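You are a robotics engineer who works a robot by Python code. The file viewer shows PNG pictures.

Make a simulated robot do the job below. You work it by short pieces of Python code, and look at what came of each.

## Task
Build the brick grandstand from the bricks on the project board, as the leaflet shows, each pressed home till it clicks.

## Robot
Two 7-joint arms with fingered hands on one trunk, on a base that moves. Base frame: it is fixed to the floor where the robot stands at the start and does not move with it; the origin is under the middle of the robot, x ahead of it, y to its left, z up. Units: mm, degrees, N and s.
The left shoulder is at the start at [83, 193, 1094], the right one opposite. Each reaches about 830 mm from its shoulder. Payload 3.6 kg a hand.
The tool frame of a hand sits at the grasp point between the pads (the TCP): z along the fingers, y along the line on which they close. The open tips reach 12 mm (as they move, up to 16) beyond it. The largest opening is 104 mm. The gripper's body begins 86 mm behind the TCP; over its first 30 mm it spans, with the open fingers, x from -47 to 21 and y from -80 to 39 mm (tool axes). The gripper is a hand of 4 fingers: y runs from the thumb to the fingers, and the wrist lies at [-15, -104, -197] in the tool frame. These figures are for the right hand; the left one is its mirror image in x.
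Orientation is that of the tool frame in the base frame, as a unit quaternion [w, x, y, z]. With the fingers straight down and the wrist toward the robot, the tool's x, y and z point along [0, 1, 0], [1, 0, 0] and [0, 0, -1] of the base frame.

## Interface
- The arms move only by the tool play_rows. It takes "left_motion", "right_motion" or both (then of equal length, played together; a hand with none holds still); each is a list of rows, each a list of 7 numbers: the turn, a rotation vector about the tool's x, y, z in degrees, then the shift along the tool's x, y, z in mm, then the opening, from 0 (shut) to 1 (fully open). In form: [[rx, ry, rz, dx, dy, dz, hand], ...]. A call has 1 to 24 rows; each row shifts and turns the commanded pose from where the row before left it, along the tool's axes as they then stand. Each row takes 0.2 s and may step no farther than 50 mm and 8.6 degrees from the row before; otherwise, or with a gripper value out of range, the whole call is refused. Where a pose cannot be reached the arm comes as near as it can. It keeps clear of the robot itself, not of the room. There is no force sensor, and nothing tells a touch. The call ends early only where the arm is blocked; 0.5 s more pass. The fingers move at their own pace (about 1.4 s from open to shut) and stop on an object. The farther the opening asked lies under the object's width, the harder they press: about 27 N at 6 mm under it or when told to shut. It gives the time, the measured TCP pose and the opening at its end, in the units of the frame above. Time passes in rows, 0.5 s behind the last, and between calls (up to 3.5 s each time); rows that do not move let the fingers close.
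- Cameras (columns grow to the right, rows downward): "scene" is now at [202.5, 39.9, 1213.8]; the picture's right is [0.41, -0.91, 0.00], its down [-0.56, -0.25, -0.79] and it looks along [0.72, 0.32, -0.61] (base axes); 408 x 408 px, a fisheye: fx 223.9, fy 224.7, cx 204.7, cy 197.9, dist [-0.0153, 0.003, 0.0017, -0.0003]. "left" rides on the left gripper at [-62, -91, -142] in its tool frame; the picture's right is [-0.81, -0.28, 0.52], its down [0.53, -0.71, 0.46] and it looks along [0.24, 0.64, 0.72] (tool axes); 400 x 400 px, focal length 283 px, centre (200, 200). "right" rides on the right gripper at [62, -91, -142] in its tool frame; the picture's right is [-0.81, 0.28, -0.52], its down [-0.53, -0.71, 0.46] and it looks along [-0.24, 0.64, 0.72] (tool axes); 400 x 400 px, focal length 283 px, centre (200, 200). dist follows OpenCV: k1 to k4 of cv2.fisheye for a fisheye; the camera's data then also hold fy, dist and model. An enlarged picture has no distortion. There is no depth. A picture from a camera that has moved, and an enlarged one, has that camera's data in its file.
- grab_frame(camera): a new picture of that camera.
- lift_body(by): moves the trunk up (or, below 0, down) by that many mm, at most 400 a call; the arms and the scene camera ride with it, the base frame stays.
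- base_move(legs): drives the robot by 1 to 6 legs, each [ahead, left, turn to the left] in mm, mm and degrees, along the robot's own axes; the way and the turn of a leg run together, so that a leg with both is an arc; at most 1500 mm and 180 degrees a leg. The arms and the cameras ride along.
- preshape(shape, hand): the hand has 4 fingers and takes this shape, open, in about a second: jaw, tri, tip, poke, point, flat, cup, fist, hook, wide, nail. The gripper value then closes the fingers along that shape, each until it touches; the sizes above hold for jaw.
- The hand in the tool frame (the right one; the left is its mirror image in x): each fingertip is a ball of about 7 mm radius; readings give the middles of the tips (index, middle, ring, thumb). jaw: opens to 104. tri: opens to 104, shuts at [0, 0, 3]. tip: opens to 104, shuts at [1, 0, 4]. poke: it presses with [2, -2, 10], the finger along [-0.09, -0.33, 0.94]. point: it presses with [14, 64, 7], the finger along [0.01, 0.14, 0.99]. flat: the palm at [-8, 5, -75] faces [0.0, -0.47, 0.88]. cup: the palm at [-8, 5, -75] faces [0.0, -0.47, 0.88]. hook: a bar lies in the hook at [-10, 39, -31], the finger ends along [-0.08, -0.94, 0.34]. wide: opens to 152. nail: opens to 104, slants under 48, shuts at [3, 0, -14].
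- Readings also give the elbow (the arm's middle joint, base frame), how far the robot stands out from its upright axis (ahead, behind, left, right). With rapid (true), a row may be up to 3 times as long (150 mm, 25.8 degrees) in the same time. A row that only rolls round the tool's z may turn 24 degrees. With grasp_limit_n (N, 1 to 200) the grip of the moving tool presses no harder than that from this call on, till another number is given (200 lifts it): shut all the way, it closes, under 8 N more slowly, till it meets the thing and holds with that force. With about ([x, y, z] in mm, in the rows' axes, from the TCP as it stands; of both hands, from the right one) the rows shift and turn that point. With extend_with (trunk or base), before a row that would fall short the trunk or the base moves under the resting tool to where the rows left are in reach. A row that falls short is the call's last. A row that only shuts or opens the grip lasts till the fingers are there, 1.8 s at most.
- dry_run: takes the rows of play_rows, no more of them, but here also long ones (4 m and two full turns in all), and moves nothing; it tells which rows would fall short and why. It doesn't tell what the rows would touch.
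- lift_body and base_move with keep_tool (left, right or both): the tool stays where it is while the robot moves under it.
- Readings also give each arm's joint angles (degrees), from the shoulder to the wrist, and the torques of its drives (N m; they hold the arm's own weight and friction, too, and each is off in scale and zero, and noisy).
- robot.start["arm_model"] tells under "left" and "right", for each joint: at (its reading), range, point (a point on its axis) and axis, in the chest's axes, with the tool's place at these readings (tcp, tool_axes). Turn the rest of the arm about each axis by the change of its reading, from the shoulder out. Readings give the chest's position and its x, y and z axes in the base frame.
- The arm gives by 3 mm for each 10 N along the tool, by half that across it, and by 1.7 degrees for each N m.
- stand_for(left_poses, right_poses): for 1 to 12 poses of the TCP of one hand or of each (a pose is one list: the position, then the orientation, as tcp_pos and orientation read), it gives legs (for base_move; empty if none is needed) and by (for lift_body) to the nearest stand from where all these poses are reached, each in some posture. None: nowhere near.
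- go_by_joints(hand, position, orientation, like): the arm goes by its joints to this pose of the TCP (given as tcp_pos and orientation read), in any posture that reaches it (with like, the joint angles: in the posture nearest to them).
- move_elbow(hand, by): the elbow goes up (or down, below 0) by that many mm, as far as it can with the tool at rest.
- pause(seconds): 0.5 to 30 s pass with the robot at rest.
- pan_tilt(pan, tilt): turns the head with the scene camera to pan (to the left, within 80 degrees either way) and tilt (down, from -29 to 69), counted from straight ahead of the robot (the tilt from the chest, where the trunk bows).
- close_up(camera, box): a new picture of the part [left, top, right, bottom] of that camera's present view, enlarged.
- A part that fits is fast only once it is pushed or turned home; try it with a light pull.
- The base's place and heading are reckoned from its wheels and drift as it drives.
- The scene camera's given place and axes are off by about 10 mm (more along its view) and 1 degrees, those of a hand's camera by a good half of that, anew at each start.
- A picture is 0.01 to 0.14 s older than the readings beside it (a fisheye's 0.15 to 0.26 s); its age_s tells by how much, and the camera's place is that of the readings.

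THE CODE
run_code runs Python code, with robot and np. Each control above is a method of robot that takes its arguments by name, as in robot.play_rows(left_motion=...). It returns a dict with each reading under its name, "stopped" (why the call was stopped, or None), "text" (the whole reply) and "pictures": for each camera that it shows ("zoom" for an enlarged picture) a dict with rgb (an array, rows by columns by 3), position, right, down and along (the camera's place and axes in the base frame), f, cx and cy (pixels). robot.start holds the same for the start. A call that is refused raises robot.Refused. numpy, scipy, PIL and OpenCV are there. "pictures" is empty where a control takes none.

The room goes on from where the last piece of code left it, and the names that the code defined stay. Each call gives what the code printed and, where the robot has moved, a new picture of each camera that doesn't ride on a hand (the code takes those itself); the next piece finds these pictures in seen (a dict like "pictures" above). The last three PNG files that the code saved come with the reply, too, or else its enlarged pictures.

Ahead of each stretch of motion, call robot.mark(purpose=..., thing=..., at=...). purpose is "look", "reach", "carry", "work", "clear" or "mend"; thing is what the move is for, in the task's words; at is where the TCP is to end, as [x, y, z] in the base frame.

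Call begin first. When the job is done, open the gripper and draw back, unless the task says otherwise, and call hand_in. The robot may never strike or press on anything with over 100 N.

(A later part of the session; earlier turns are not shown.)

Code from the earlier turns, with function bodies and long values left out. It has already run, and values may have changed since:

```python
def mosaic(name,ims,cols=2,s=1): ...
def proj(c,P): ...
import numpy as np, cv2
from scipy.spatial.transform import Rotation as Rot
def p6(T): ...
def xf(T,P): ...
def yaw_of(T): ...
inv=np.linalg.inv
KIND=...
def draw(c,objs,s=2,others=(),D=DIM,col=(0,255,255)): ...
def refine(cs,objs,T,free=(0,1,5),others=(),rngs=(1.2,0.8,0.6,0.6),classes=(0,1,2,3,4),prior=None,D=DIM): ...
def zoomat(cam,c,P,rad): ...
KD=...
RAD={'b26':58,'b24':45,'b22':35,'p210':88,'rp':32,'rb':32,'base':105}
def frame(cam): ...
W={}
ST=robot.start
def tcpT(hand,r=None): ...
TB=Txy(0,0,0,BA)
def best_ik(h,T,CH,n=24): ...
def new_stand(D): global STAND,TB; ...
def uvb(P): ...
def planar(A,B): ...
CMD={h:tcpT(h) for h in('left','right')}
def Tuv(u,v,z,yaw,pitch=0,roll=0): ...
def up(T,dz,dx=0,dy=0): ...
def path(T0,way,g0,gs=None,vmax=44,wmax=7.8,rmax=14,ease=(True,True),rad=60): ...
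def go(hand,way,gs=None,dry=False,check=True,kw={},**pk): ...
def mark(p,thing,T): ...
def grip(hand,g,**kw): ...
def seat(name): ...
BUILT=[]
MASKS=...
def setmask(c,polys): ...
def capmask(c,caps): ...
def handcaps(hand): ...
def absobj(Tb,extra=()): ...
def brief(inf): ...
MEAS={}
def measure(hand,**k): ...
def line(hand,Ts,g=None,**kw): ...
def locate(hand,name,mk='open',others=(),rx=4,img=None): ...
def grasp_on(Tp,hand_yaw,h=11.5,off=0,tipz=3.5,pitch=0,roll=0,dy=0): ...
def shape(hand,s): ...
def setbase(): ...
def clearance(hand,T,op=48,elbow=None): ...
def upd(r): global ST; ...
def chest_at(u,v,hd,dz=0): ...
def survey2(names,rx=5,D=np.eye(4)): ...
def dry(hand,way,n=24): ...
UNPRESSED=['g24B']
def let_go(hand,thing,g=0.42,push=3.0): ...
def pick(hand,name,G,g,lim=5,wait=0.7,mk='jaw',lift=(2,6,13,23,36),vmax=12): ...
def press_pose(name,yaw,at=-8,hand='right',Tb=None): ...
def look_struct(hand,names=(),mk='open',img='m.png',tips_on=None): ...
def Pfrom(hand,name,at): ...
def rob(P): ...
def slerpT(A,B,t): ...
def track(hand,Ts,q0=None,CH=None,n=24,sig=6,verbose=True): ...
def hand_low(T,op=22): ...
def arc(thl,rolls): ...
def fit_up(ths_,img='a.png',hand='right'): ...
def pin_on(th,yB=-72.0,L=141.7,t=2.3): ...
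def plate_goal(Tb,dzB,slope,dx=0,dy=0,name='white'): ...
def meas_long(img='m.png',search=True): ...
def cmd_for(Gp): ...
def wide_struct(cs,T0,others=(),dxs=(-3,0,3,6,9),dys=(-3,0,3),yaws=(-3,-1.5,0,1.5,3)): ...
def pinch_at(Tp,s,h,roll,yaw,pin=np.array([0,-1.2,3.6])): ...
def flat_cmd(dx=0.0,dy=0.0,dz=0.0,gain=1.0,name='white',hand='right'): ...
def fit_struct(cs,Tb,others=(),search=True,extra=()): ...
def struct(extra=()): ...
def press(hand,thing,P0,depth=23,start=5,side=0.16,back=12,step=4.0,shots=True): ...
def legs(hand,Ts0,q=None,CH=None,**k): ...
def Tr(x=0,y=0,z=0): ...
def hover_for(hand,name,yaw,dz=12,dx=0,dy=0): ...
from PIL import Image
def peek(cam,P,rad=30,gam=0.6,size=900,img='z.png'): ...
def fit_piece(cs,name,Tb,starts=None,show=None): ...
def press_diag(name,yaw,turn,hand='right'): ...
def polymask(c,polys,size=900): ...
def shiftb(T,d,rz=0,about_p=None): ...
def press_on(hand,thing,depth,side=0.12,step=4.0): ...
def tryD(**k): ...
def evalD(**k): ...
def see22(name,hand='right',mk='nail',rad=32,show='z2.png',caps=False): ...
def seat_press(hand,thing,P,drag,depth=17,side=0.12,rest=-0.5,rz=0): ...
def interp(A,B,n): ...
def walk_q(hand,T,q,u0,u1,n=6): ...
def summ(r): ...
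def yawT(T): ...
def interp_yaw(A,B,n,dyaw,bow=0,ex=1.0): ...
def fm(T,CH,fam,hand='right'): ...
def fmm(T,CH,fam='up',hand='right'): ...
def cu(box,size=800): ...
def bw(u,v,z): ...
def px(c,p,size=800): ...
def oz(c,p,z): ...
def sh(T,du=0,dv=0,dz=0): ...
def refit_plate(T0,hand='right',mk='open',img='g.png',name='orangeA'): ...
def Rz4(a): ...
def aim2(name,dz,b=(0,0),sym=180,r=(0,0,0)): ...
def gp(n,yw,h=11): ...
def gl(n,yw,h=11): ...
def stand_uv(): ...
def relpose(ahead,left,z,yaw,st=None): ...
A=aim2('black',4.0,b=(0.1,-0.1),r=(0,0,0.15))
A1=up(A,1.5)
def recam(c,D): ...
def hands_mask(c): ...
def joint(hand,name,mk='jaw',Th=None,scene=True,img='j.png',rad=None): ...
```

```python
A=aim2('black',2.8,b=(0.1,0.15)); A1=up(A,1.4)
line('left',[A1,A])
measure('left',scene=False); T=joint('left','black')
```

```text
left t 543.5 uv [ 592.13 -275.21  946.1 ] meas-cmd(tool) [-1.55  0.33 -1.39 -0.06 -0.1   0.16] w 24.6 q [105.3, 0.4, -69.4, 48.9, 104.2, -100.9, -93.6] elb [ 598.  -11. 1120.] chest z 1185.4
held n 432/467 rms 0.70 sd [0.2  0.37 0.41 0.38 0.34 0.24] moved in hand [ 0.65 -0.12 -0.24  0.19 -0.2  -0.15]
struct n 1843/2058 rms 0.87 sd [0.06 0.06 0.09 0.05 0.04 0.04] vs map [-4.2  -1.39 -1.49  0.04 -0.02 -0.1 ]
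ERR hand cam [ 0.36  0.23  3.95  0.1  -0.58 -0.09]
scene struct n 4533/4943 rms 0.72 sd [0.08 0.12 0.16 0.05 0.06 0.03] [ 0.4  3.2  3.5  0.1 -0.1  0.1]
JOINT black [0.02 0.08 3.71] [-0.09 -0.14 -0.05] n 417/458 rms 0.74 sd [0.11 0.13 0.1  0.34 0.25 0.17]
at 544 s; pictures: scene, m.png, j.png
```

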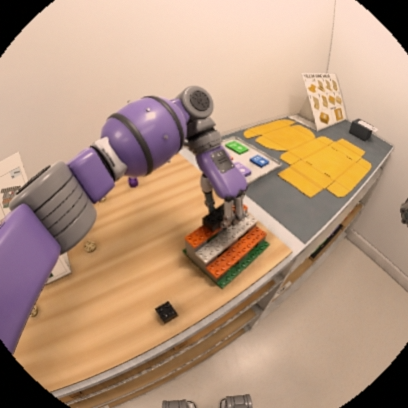

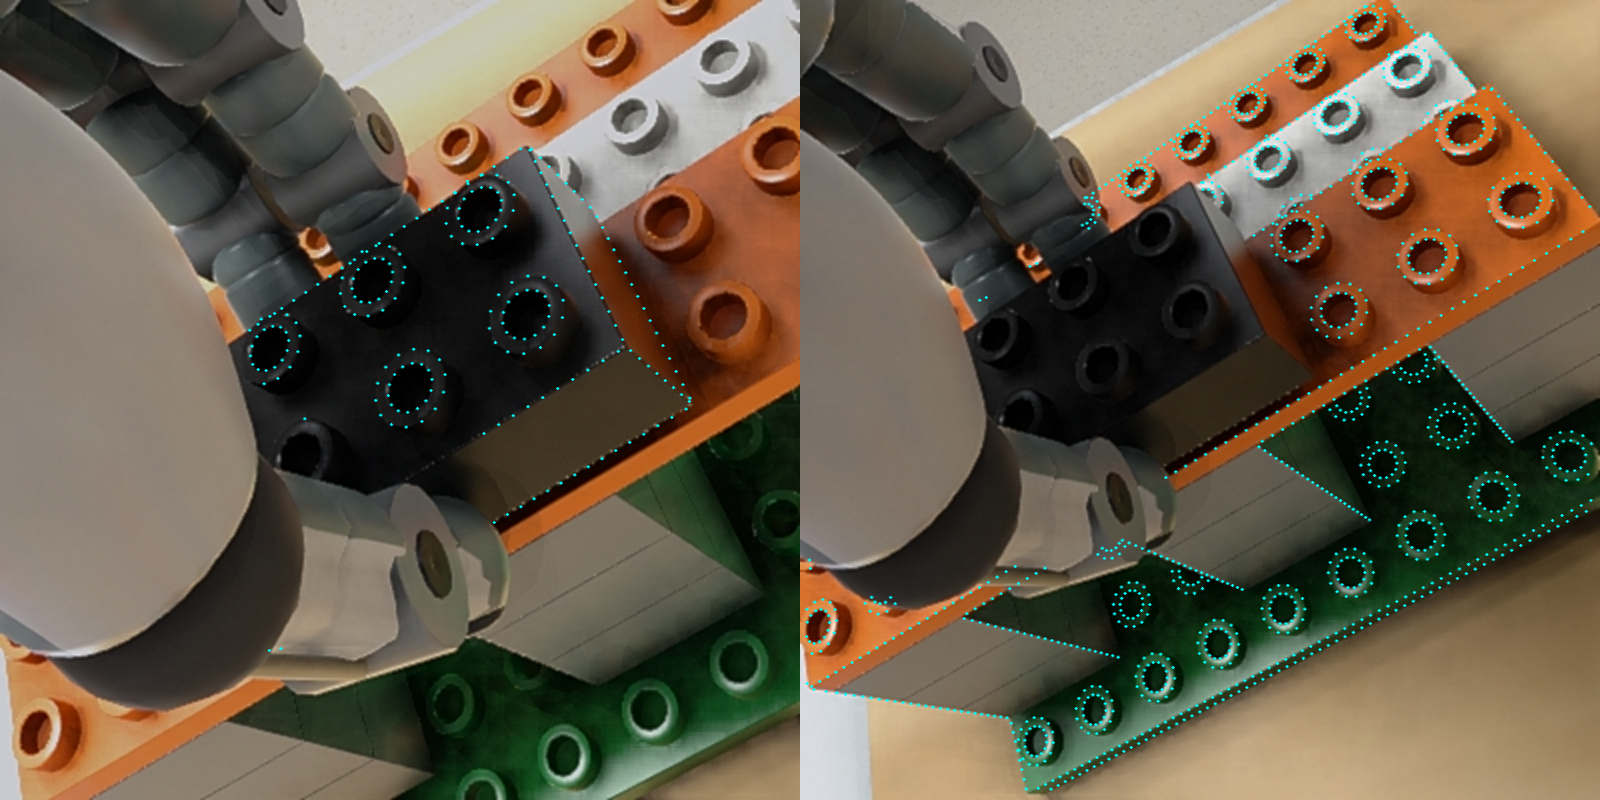

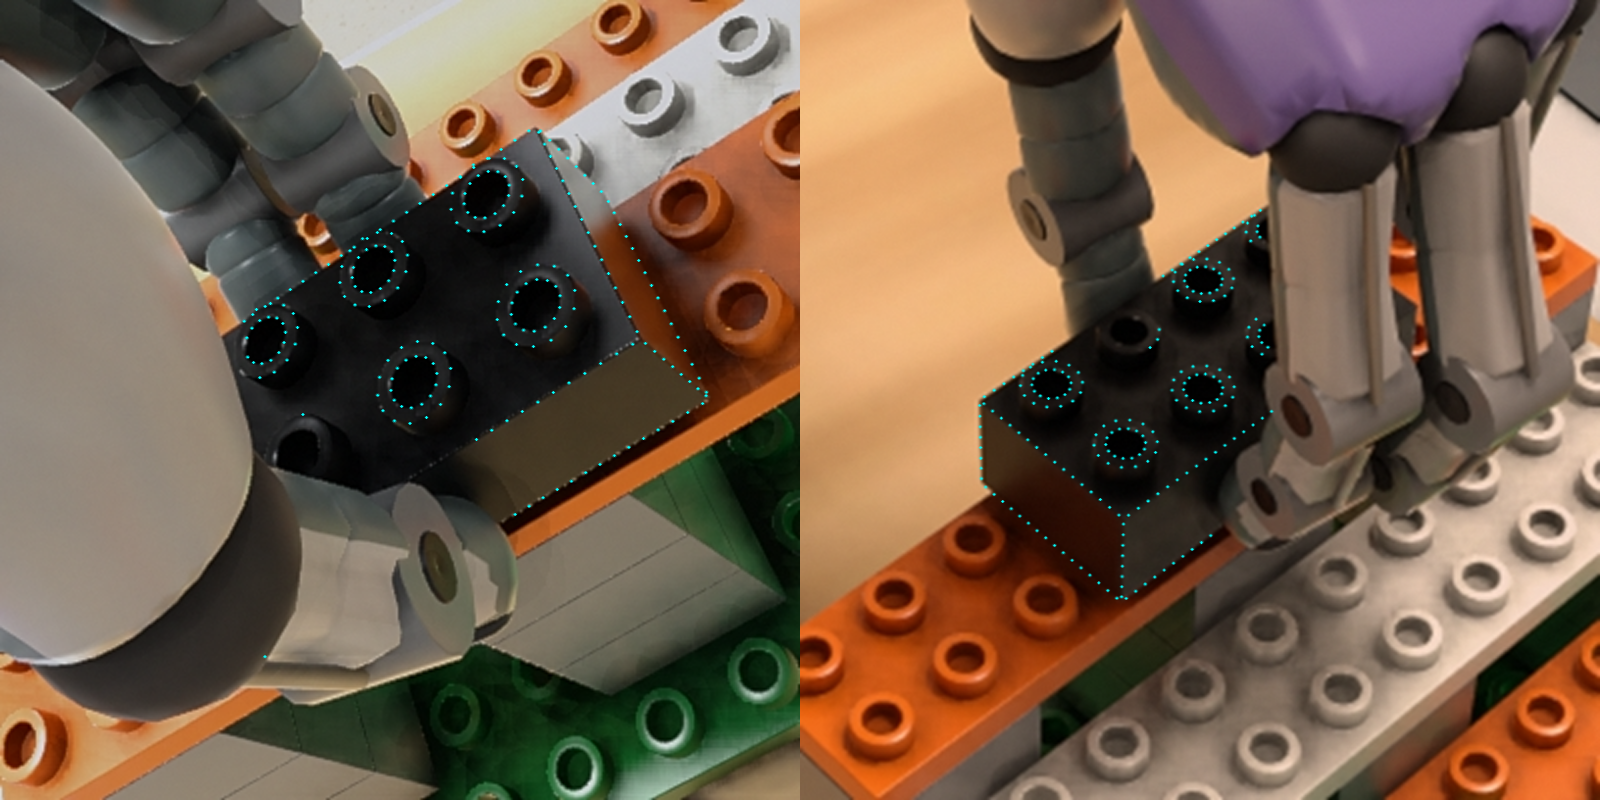

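```python
Th=MEAS['Th'].copy()
r=let_go('left','black 2x4 brick',g=0.40,push=1.2)
W['black']=W['base']@inv(MEAS['Tb'])@Th
P0=press_pose('black',186,at=-8,hand='left')
print(np.round(uvb(P0[:3,3]),1),yawT(P0))
C0=CMD['left'].copy()
mark('reach','black 2x4 brick',up(P0,10))
go('left',[up(C0,26),up(P0,50)],vmax=20,rad=20)
shape('left','nail')
go('left',[up(P0,13)],gs=[0.02],kw=dict(grasp_limit_n=20),vmax=7,check=False)
grip('left',0.02,grasp_limit_n=1)
look_struct('left',[],mk='nail',tips_on='black')
T=joint('left','black',mk='nail',Th=MEAS['Tb']@Tr(0,0,3.7)@seat('black'))
```

```text
grip 39.6 [[-8.7, 27.9, 3.8], [9.8, 28.9, 3.6], [25.3, -7.2, -56.6], [0.6, -29.5, 3.7]] None
[[ 589.5 -270.5  944.5]] -174.0926937188056
6 rows: every row is in reach
left t 546.8 uv [ 589.16 -271.4   994.4 ] meas-cmd(tool) [ 0.85  0.46  0.07  0.03 -0.09  0.19] w 40.3 q [108.2, 1.4, -65.5, 50.9, 107.1, -104.8, -88.6] elb [ 607.   -8. 1139.] chest z 1185.4
nail 104.0 [[-0.8, 58.0, 1.7], [8.7, -4.1, -44.5], [25.1, -7.1, -55.6], [0.0, -58.8, 1.7]] None
left t 549.8 uv [ 589.17 -272.03  957.6 ] meas-cmd(tool) [ 1.48  0.53 -0.13  0.13 -0.15  0.19] w 10.7 q [105.6, 1.8, -68.5, 50.7, 106.7, -101.7, -91.4] elb [ 602.   -1. 1123.] chest z 1184.1
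grip 4.2 [[-4.1, 8.1, -14.0], [8.6, -4.5, -48.2], [25.0, -7.1, -56.3], [-1.5, -10.3, -16.3]] None
struct n 1420/1711 rms 1.03 sd [0.08 0.08 0.14 0.06 0.06 0.05] vs map [-0.71 -0.79  0.75 -0.02 -0.17 -0.06] uv [ 560.13 -279.87  859.09] 5.85
tips [[10.5, 12.0, 44.4], [7.9, -6.5, 46.0]]
scene struct n 4985/5303 rms 0.79 sd [0.08 0.12 0.16 0.05 0.06 0.03] [1.  4.  2.8 0.1 0.1 0.1]
JOINT black [ 0.1  -0.03  3.4 ] [-0.13 -0.03  0.  ] n 397/511 rms 0.74 sd [0.13 0.15 0.12 0.34 0.31 0.22]
at 551 s; pictures: scene, m.png, j.png
```

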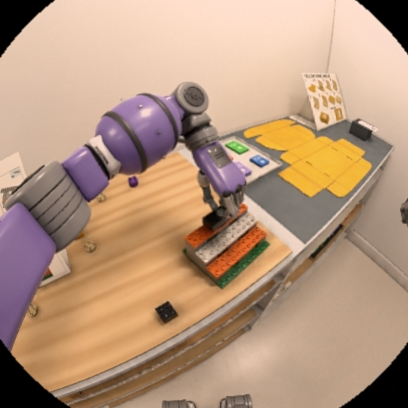

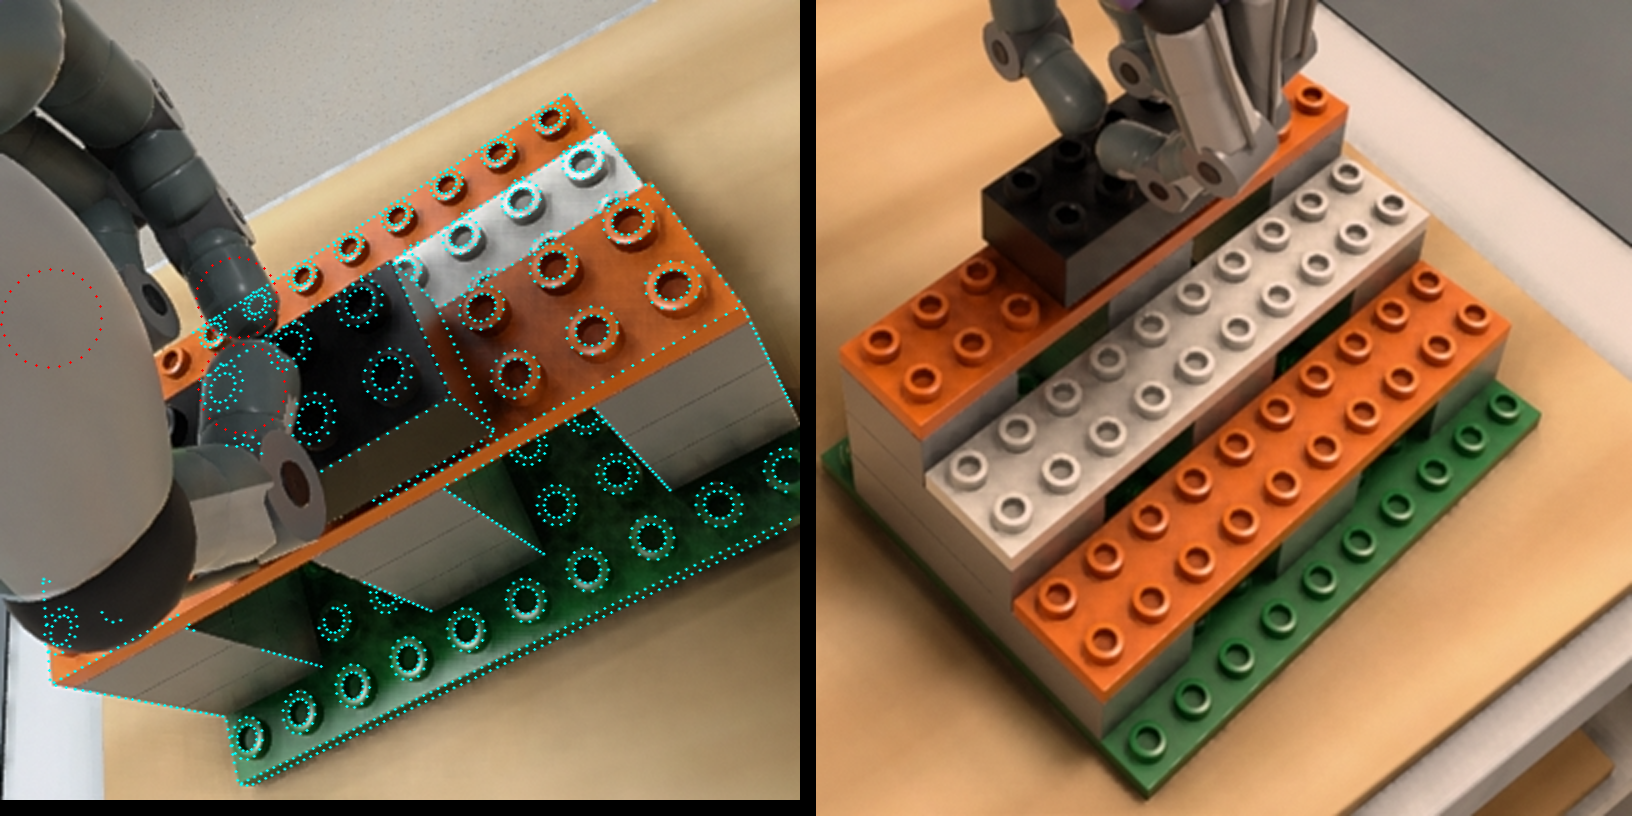

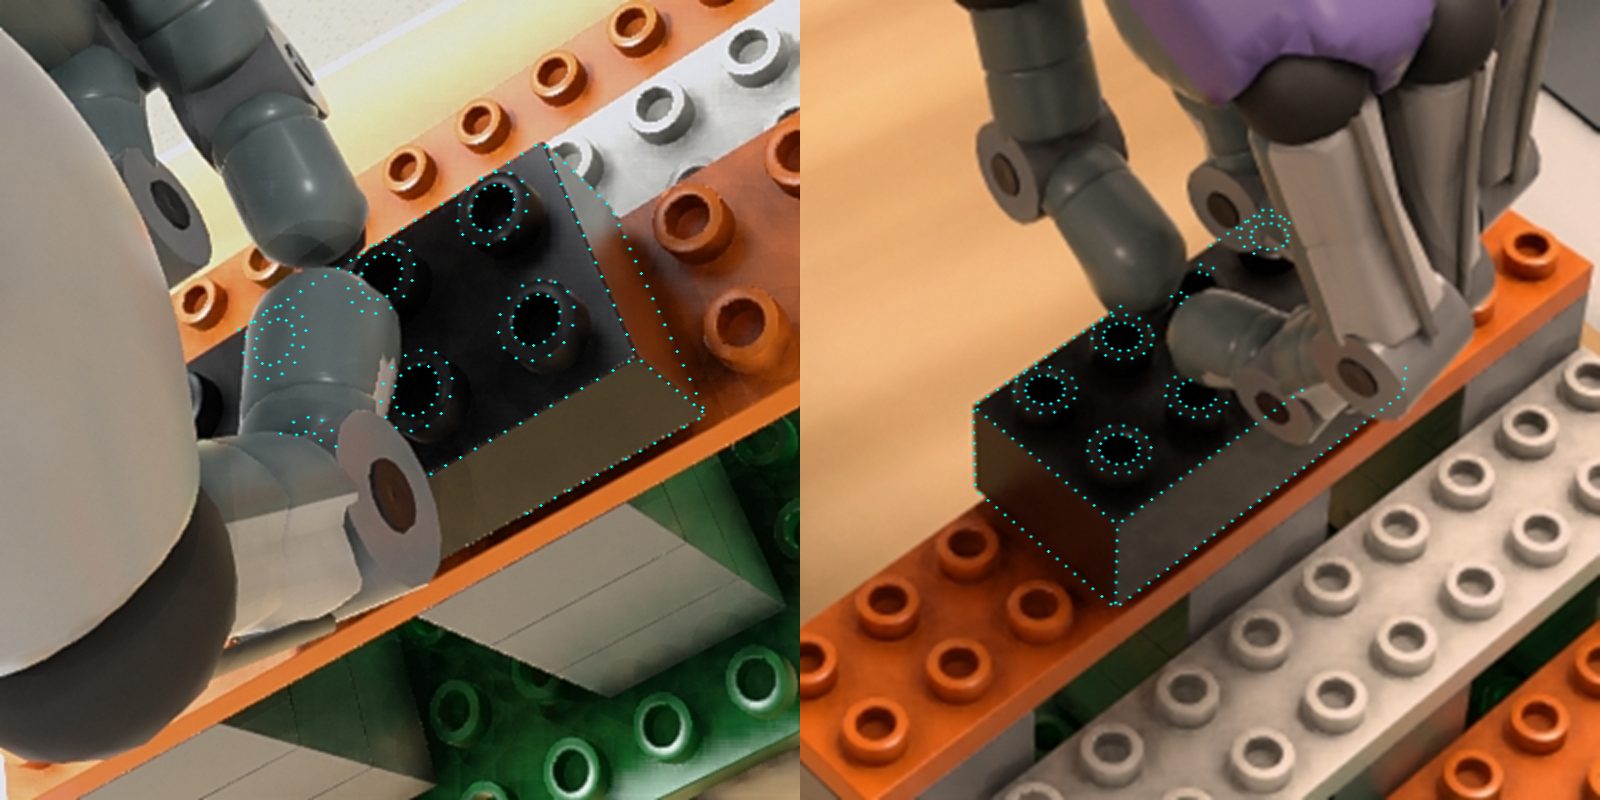

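```python
P0=Pfrom('left','black',(0,8))
print(np.round(uvb(P0[:3,3]),1))
press('left','black 2x4 brick',P0,depth=19,start=6,side=0.13,shots=False)
look_struct('left',[],mk='nail',tips_on='black')
T=joint('left','black',mk='nail',Th=MEAS['Tb']@Tr(0,0,0.3)@seat('black'))
```

```text
[[ 592.4 -271.5  943.5]]
left t 552.6 uv [ 590.91 -272.18  942.7 ] meas-cmd(tool) [  0.55   4.7  -18.11  -0.39   0.31   0.35] w 8.7 q [104.4, 0.6, -68.6, 47.3, 105.5, -101.3, -94.6] elb [ 598.   -6. 1115.] chest z 1185.0
force(tool) [ -0.5  11.5 -34.1] tips [[-4.1, 8.3, -18.1], [-2.4, -8.2, -19.0]]
struct n 1308/1664 rms 0.99 sd [0.08 0.08 0.14 0.06 0.06 0.05] vs map [-0.32 -0.4  -1.11  0.07  0.02 -0.07] uv [ 560.47 -279.44  857.23] 5.84
tips [[9.6, 9.6, 43.4], [8.1, -7.9, 44.7]]
scene struct n 5142/5465 rms 0.73 sd [0.07 0.12 0.15 0.04 0.06 0.03] [ 0.8  3.4  4.5  0.  -0.   0.1]
JOINT black [-0.01  0.09 -0.09] [ 0.22  0.   -0.15] n 333/438 rms 0.74 sd [0.13 0.15 0.12 0.35 0.33 0.21]
at 554 s; pictures: scene, m.png, j.png
```

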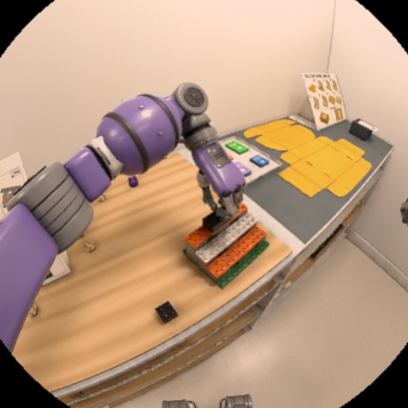

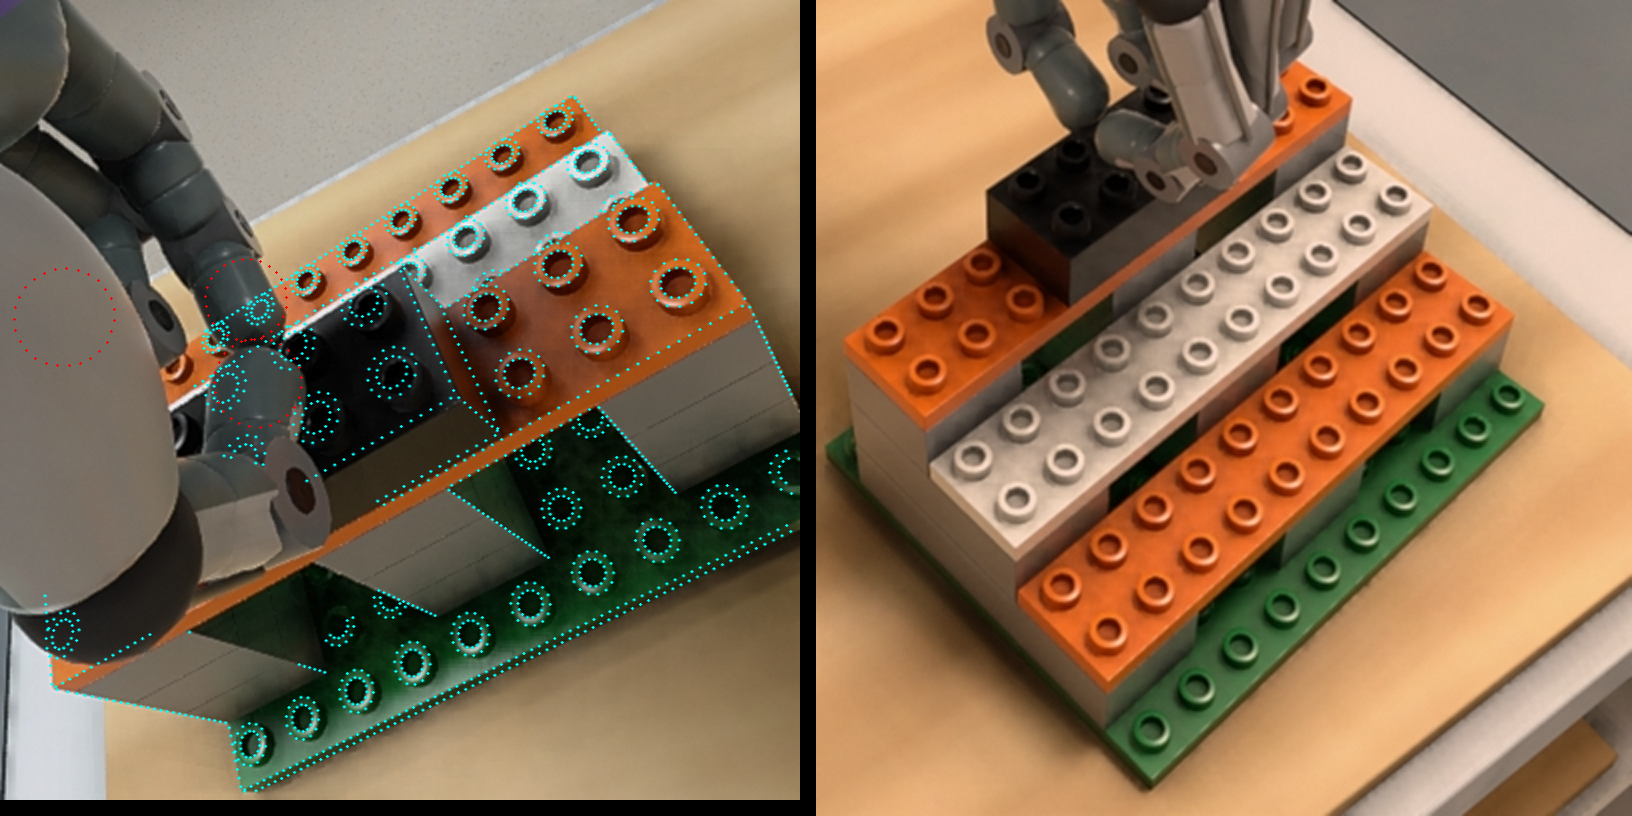

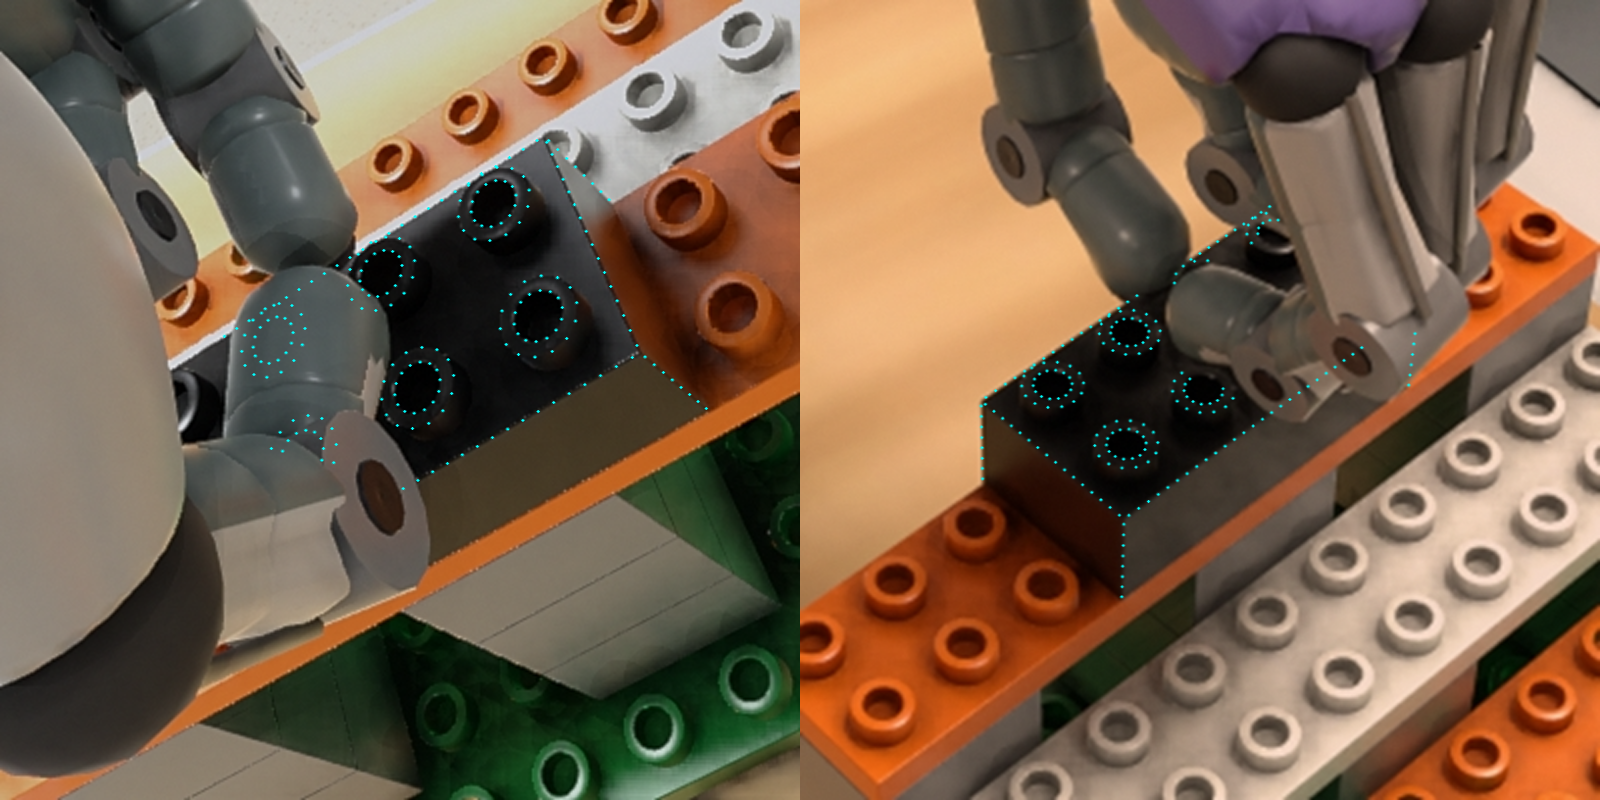

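```python
UNPRESSED.remove('black'); setbase()
Gy=grasp_on(W['yellow'],88,h=11,off=0,dy=2.5); print(np.round(uvb(Gy[:3,3]),1),yawT(Gy),clearance('right',Gy,op=44))
Gl=grasp_on(W['lime'],11,h=13,off=0,dy=2.5); print(np.round(uvb(Gl[:3,3]),1),yawT(Gl),clearance('right',Gl,op=44))
Y6=gl('yellow',6); Y186=gl('yellow',186)
su=stand_uv(); qr=np.array(ST['right_joint angles'],float)
for st in ((192,39,15),(192,39,22),(192,39,30),(192,100,15),(192,100,25),(192,140,20)):
    Rr=Tuv(*st[:2],0,st[2])@inv(Tuv(su[0],su[1],0,su[2])); T1=Rr@tcpT('right'); CH=chest_at(*st)
    r1=track('right',interp(T1,up(Gy,60),10)+[Gy],q0=qr,CH=CH,verbose=False)
    s=''
    for Y in (Y6,Y186):
        A=up(Y,20); B=slerpT(Gy,A,0.15); B[2,3]=930
        r2=track('right',interp(Gy,B,3)+interp(B,A,12)+[Y],q0=r1[-1][3],CH=CH,verbose=False)
        s+=' | '+summ(r2)+' end m%.0f %s'%(r2[-1][0],np.round(r2[-1][3]).astype(int).tolist())
    print(st,np.round(uvb(T1[:3,3])[0]),summ(r1),s,'lime %.0f'%best_ik('right',Gl,CH,n=12)[0])
```

```text
[[836.4  20.  872.7]] 86.90648383952579 {'panel': (42, 'palm'), 'strut': (67, 'finger'), 'wall': (139, 'wrist')}
[[971.1  31.2 875.2]] 10.828959263652791 {'panel': (23, 'cam'), 'strut': (45, 'cam'), 'wall': (-2, 'finger')}
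(192, 39, 15) [ 637. -288. 1029.] m 33 step 11 err 0.0  | m 2 step 10 err 0.0 end m2 [118, 123, -94, 142, 67, -56, 34] | m 1 step 7 err 0.0 end m5 [159, 78, -140, 106, 115, -110, -146] lime 37
(192, 39, 22) [ 673. -231. 1029.] m 34 step 8 err 0.0  | m 1 step 9 err 0.0 end m1 [119, 136, -94, 143, 71, -55, 27] | m 0 step 18 err 42.0 end m0 [122, 94, -97, 110, 110, -115, -143] lime 51
(192, 39, 30) [ 706. -162. 1029.] m 35 step 6 err 0.0  | m 0 step 9 err 23.6 end m0 [105, 147, -92, 142, 76, -41, 23] | m 5 step 10 err 0.0 end m13 [66, 112, -56, 112, 117, -102, -153] lime 53
(192, 100, 15) [ 637. -227. 1029.] m 34 step 9 err 0.0  | m 11 step 9 err 0.0 end m11 [120, 128, -94, 133, 78, -53, 16] | m 0 step 9 err 30.6 end m0 [169, 85, -147, 101, 107, -115, -155] lime 44
(192, 100, 25) [ 687. -145. 1029.] m 35 step 6 err 0.0  | m 2 step 8 err 0.0 end m2 [121, 145, -94, 132, 82, -54, 7] | m 0 step 23 err 18.3 end m5 [72, 107, -59, 104, 111, -110, -161] lime 55
(192, 140, 20) [ 664. -147. 1029.] m 35 step 7 err 0.0  | m 9 step 8 err 0.0 end m9 [119, 138, -93, 125, 87, -52, 2] | m 0 step 38 err 52.3 end m0 [69, 100, -52, 98, 105, -115, -166] lime 54
at 554 s; pictures: none, as the robot has not moved
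```

```python
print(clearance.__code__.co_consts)
for roll in (0,12,-12,18,-18):
    G=grasp_on(W['lime'],101,h=13,off=0,dy=2.5,roll=roll)
    print(roll,'wrist',np.round(uvb((G@np.array([-15,-104,-197,1]))[:3])),clearance('right',G,op=44),[int(best_ik('right',G,chest_at(192,v,hd),n=12)[0]) for v in (39,100) for hd in (30,38,46)])
for st in ((192,39,36),(192,39,44),(192,100,36),(192,100,44),(192,-20,40)):
    Rr=Tuv(*st[:2],0,st[2])@inv(Tuv(su[0],su[1],0,su[2])); T1=Rr@tcpT('right'); CH=chest_at(*st)
    r1=track('right',interp(T1,up(Gy,60),10)+[Gy],q0=qr,CH=CH,verbose=False)
    A=up(Y186,20); B=slerpT(Gy,A,0.15); B[2,3]=930
    r2=track('right',interp(Gy,B,3)+interp(B,A,12)+[Y186],q0=r1[-1][3],CH=CH,verbose=False)
    print(st,np.round(uvb(T1[:3,3])[0]),summ(r1),'|',summ(r2),'end m%.0f %s'%(r2[-1][0],np.round(r2[-1][3]).astype(int).tolist()),'best',int(best_ik('right',Y186,CH)[0]))
s0=frame('scene')
c1,i1=peek('scene',bw(1000,-60,865),150,gam=0.8,size=900,img='a.png')
```

```text
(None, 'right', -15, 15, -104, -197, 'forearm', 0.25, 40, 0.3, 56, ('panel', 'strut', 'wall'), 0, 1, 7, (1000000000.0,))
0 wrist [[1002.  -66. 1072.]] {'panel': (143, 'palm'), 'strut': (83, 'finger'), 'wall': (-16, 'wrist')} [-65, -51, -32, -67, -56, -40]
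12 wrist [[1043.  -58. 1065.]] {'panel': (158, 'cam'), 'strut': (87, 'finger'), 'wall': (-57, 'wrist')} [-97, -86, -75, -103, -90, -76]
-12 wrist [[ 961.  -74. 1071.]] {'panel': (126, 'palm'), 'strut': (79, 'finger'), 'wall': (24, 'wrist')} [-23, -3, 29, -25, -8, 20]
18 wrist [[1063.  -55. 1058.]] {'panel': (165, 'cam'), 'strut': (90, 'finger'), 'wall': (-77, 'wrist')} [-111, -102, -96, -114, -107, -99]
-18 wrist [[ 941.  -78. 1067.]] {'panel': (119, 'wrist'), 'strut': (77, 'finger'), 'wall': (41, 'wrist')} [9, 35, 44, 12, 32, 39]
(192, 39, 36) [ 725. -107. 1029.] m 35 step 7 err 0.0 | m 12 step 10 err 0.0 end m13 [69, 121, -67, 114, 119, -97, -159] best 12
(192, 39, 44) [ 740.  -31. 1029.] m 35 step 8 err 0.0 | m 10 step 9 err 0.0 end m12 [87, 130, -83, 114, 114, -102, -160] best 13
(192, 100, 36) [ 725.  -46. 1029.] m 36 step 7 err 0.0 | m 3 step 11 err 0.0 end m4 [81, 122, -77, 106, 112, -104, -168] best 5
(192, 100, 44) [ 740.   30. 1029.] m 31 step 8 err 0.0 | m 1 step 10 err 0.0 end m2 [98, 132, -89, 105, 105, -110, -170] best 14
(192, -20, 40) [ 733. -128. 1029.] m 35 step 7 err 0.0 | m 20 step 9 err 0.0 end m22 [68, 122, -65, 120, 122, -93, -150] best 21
at 554 s; pictures: a.png
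```

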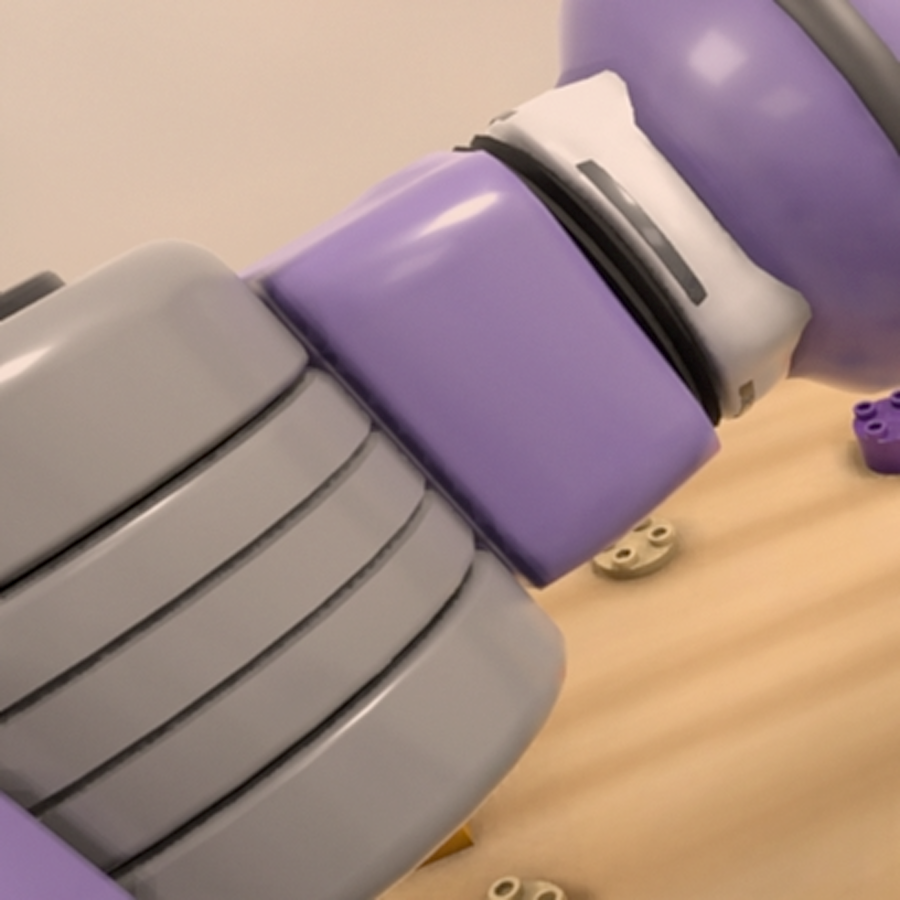

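```python
def gfree(Tp,yaw,h,off=0,dy=0,roll=0,pitch=0,tipz=3.5):
    "grasp at any hand heading (not snapped to the piece's axes)"
    p=Tp[:3,3]; base=grasp_on(Tp,yaw,h=h,off=off,dy=dy,roll=roll,pitch=pitch,tipz=tipz)
    G0=grasp_on(Tp,yaw,h=h)
    return Tr(*p)@Rz4(((yaw-yawT(G0))+180)%360-180)@Tr(*(-p))@base
Wb=W['base']; yb=yaw_of(inv(TB)@Wb); print(yb,{n:round(yaw_of(inv(TB)@W[n]),1) for n in ('redR','lime','purple','tanA','tanB','tanC')})
S=lambda n:Wb@Tr(0,0,4)@seat(n)
TRt={'lime':gfree(S('lime'),96,13,roll=-16)}
TLt={'Py':gfree(S('yellow'),186,30,tipz=-14),'red':gfree(W['redR'],-40,13),'red-130':gfree(W['redR'],-130,13),'Pred':gfree(S('redR'),-94,13),'Ppur':gfree(S('purple'),-84,13),
 'tA':gfree(W['tanA'],-105,8,tipz=-14),'tA-15':gfree(W['tanA'],-15,8,tipz=-14),'tB-6':gfree(W['tanB'],-6,8,tipz=-14),'tB-96':gfree(W['tanB'],-96,8,tipz=-14),'tC':gfree(W['tanC'],-29,8,tipz=-14),'tC-119':gfree(W['tanC'],-119,8,tipz=-14),
 'PtA':gfree(S('tanA'),-129,8,tipz=-14),'PtB':gfree(S('tanB'),-129,8,tipz=-14),'PtC':gfree(S('tanC'),-39,8,tipz=-14)}
yp=yaw_of(inv(TB)@W['purple'])%90
for a in (0,-90,-180): TLt['pur%d'%(yp+a)]=gfree(W['purple'],yp+a,13)
for hd in (-31,-22):
    CH=chest_at(192,39,hd)
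    print(hd,{k:int(best_ik('right',T,CH,n=16)[0]) for k,T in TRt.items()},{k:int(best_ik('left',T,CH,n=16)[0]) for k,T in TLt.items()})
print({k:clearance('left',TLt[k],op=44)['panel'][0] for k in TLt if k[0]!='P'})
```

```text
5.839238434049672 {'redR': np.float64(-40.2), 'lime': np.float64(10.8), 'purple': np.float64(-5.1), 'tanA': np.float64(-59.5), 'tanB': np.float64(-50.7), 'tanC': np.float64(16.0)}
-31 {'lime': 31} {'Py': 8, 'red': 19, 'red-130': 22, 'Pred': 38, 'Ppur': 35, 'tA': 34, 'tA-15': 3, 'tB-6': 25, 'tB-96': 50, 'tC': 63, 'tC-119': -62, 'PtA': 35, 'PtB': 32, 'PtC': 25, 'pur84': -105, 'pur-5': 36, 'pur-95': -54}
-22 {'lime': 30} {'Py': 2, 'red': 16, 'red-130': 19, 'Pred': 31, 'Ppur': 22, 'tA': 38, 'tA-15': 6, 'tB-6': 32, 'tB-96': 46, 'tC': 46, 'tC-119': -86, 'PtA': 27, 'PtB': 35, 'PtC': 14, 'pur84': -125, 'pur-5': -13, 'pur-95': -79}
{'red': 135, 'red-130': 149, 'tA': 30, 'tA-15': -1, 'tB-6': 18, 'tB-96': -25, 'tC': 45, 'tC-119': 82, 'pur84': 240, 'pur-5': 197, 'pur-95': 139}
at 554 s; pictures: none, as the robot has not moved
```

```python
C0=CMD['left'].copy()
Tk=relpose(370,170,1060,-80); print(np.round(uvb(Tk[:3,3])),clearance('left',Tk,op=10))
way=[up(C0,50),Tk]
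d=dry('left',way)
mark('clear','black 2x4 brick',Tk)
go('left',way,rad=40)
mark('reach','yellow 2x4 brick',Gy)
r=robot.base_move(legs=[[0,0,71]]); upd(r); print(r['stopped'],r['robot x, y, heading'])
for h in ('left','right'): CMD[h]=tcpT(h)
shape('right','tri')
print(np.round(stand_uv(),1),np.round(uvb(CMD['right'][:3,3])),yawT(CMD['right']),np.round(uvb(CMD['left'][:3,3])))
```

```text
[[ 595.   -5. 1060.]] {'panel': (188, 'thumb'), 'strut': (245, 'thumb'), 'wall': (339, 'wrist')}
every row is in reach
left fingertips at the last pose, as now bent (base frame): [[563.0, 178.0, 1074.0], [577.0, 190.0, 1107.0], [593.0, 192.0, 1115.0], [565.0, 195.0, 1076.0]]
12 rows: every row is in reach
left t 556.6 uv [ 594.54   -4.97 1060.2 ] meas-cmd(tool) [-0.58  0.64 -0.2  -0.22  0.23  0.08] w 3.2 q [100.3, 71.8, -53.0, 127.5, 113.5, -75.4, -24.2] elb [ 600.  356. 1154.] chest z 1185.1
None [172.2, 102.2, 58.0]
tri 97.4 [[7.9, 57.7, 3.6], [-9.4, 56.1, 5.4], [-24.8, -6.5, -55.9], [0.8, -56.8, 2.0]] None
[193.4  38.7  39.8] [[ 731.  -70. 1029.]] 84.98894239610547 [[ 366.  406. 1059.]]
at 561 s; pictures: scene
```

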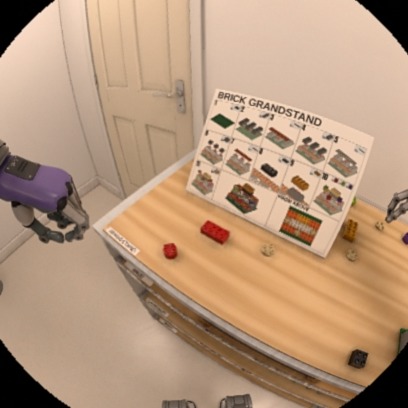

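```python
res=survey2(['yellow','tanB','tanA','black22','red24'],rx=10)
ns=['tanB','tanA','black22','red24']
o=planar([W[n][:3,3] for n in ns],[res[n][:3,3] for n in ns]); print(np.round(p6(o[0]),2),np.round(o[1],1).tolist()); new_stand(o[0]); W['yellow']=res['yellow']
Gy=grasp_on(W['yellow'],88,h=11,off=0,dy=2.5); Hh=up(Gy,28)
C0=CMD['right'].copy()
way=[sh(up(Gy,45),dv=-35),Hh]
Ts,gs_=path(C0,way,1.0,[0.42,0.42])
for T,g in zip(Ts,gs_): print(np.round(uvb(T[:3,3])[0]),round(g,2),clearance('right',T,op=max(44,104*g+15)))
d=dry('right',way+[Gy])
```

```text
yellow 0.59 n 369/387 rms 0.80 sd [0.1  0.06 0.16] [-3.99 -2.22 -0.01]
tanB 0.62 n 179/192 rms 0.76 sd [0.1  0.09 0.53] [-1.2  -3.88 -0.22]
tanA 0.58 n 173/193 rms 0.68 sd [0.09 0.09 0.51] [-0.39 -3.34 -0.16]
black22 0.57 n 198/232 rms 1.04 sd [0.16 0.15 0.67] [-5.22 -1.14 -0.25]
red24 0.62 n 375/392 rms 0.63 sd [0.07 0.07 0.18] [ 1.5  -2.81 -0.25]
[-4.43 -0.03  0.    0.    0.   -0.24] [[-0.3, -0.5], [-0.2, -0.2], [0.5, 0.5], [0.0, 0.1]]
[ 743.  -64. 1020.] 0.95 {'panel': (59, 'finger'), 'strut': (131, 'finger'), 'wall': (232, 'palm')}
[ 759.  -56. 1002.] 0.86 {'panel': (43, 'finger'), 'strut': (118, 'finger'), 'wall': (216, 'palm')}
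[782. -44. 977.] 0.73 {'panel': (29, 'finger'), 'strut': (108, 'finger'), 'wall': (193, 'palm')}
[805. -31. 952.] 0.6 {'panel': (27, 'finger'), 'strut': (101, 'finger'), 'wall': (170, 'palm')}
[826. -15. 926.] 0.43 {'panel': (42, 'finger'), 'strut': (94, 'finger'), 'wall': (149, 'wrist')}
[836.   1. 910.] 0.42 {'panel': (36, 'palm'), 'strut': (78, 'finger'), 'wall': (139, 'wrist')}
[836.  14. 904.] 0.42 {'panel': (31, 'palm'), 'strut': (65, 'finger'), 'wall': (138, 'wrist')}
[836.  20. 901.] 0.42 {'panel': (28, 'palm'), 'strut': (59, 'finger'), 'wall': (138, 'wrist')}
every row is in reach
right fingertips at the last pose, as now bent (base frame): [[763.0, 334.0, 869.0], [780.0, 339.0, 868.0], [812.0, 281.0, 928.0], [802.0, 224.0, 870.0]]
at 561 s; pictures: scene, 2177_zoom.png, 2178_zoom.png, 2179_zoom.png
```

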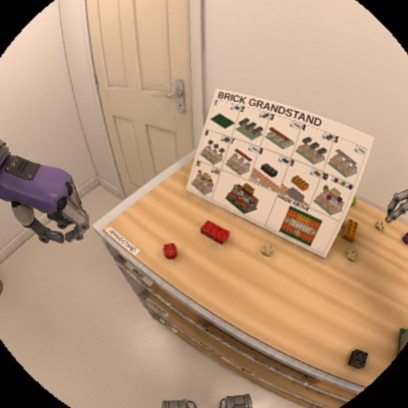

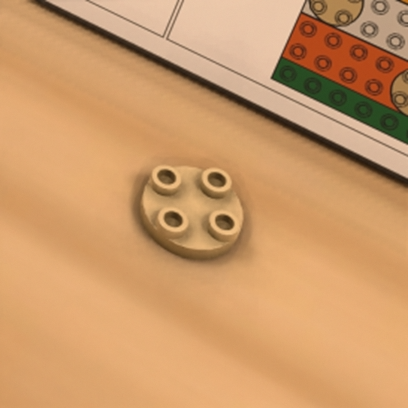

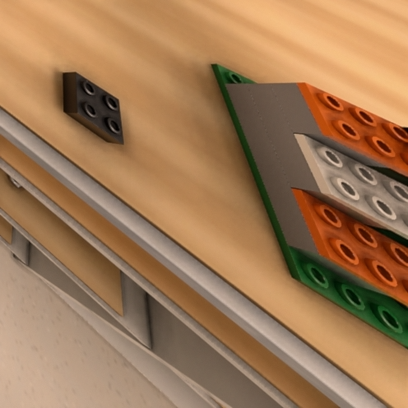

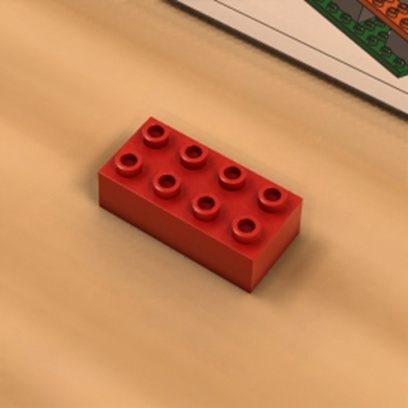

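```python
way=[sh(up(Gy,48),dv=-50),Hh]
mark('reach','yellow 2x4 brick',Hh)
go('right',way,gs=[0.42,0.42],vmax=32,kw=dict(grasp_limit_n=20),rad=35)
T=locate('right','yellow',mk='open',rx=5,img='l.png'); print(ST['right_fingertips'])
```

```text
9 rows: every row is in reach
right t 563.3 uv [837.52  19.5  900.1 ] meas-cmd(tool) [-1.11 -0.69  0.62  0.24 -0.08  0.3 ] w 43.0 q [87.7, 82.5, -70.2, 85.6, 117.2, -55.6, -56.0] elb [ 617. -256. 1149.] chest z 1184.1
yellow vs map [-0.21 -1.78  0.26  0.    0.   -0.09] score 0.51 n 278/291 rms 0.66 sd [0.17 0.31 0.5  0.2 ]
[[8.1, 27.9, 3.8], [-9.1, 29.1, 4.0], [-25.2, -6.5, -55.6], [0.1, -30.7, 3.0]]
at 563 s; pictures: scene, l.png
```

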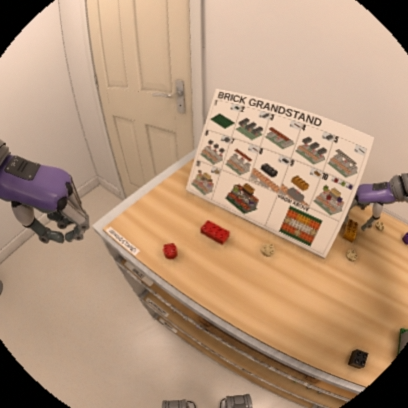

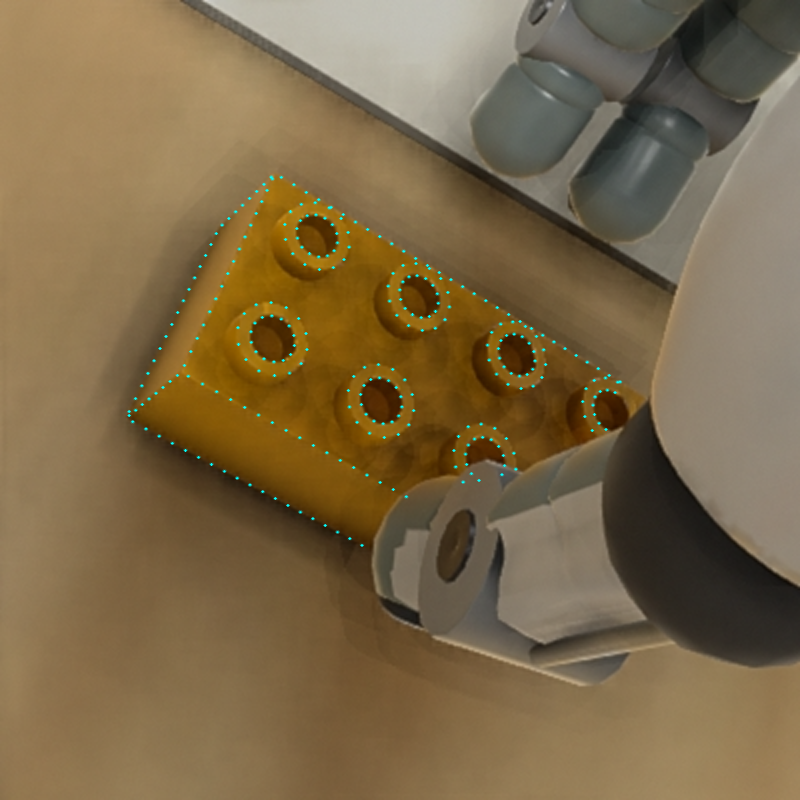

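```python
W['yellow']=T
c3,i3=peek('right',bw(836,55,862),35,gam=0.8,size=800,img=None)
for v in (56,62,68,74):
    P=np.array([bw(u,v,861) for u in np.linspace(800,880,9)]); q=proj(c3,P); q=q[0] if isinstance(q,tuple) else q
    for x,y in np.asarray(q)[:,:2]*2: cv2.circle(i3,(int(x),int(y)),3,(255,0,0) if v!=68 else (0,0,255),-1)
Image.fromarray(i3).save('a.png'); print(np.round(uvb(T[:3,3]),1))
```

```text
[[836.   16.  858.5]]
at 563 s; pictures: a.png
```

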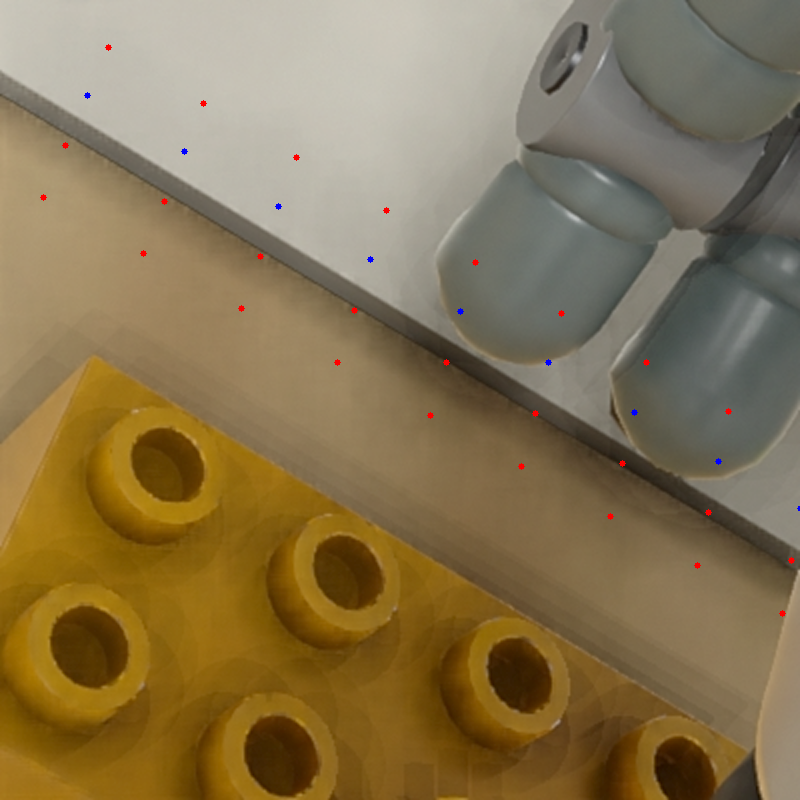

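```python
Gy=grasp_on(W['yellow'],88,h=11.3,off=0,dy=2.0)
Hk=pick('right','yellow',Gy,0.41,lim=5)
```

```text
right t 564.7 uv [834.65  17.8  875.  ] meas-cmd(tool) [ 1.46 -0.25 -1.72 -0.01  0.11 -0.15] w 42.9 q [84.6, 81.5, -71.0, 84.1, 119.1, -52.6, -59.4] elb [ 620. -252. 1144.] chest z 1184.1
grip 28.2 [[8.9, 21.1, 4.1], [-9.0, 20.8, 3.9], [-25.3, -7.0, -60.1], [1.3, -22.0, 2.9]] None
566.9 27.9 [[8.9, 21.1, 4.1], [-9.0, 20.8, 3.9], [-25.0, -4.7, -63.4], [-0.5, -21.9, 2.8]]
yellow n 211/212 rms 0.67 sd [0.3  0.62 0.67 0.54 0.5  0.34] uv [836.   16.5 857.7] tilt [-0.02  0.15 -3.6 ] 
 tips in piece [[-9.8, 22.9, 11.6], [8.1, 22.8, 11.8], [0.1, -20.0, 12.8]] w 27.9 tips [[8.9, 21.1, 4.1], [-9.0, 20.8, 3.9], [-0.5, -21.9, 2.8]] tq [6.48, 7.39, 5.63, 0.17, 0.47, 0.32, 0.18]
at 567 s; pictures: scene, g.png
```

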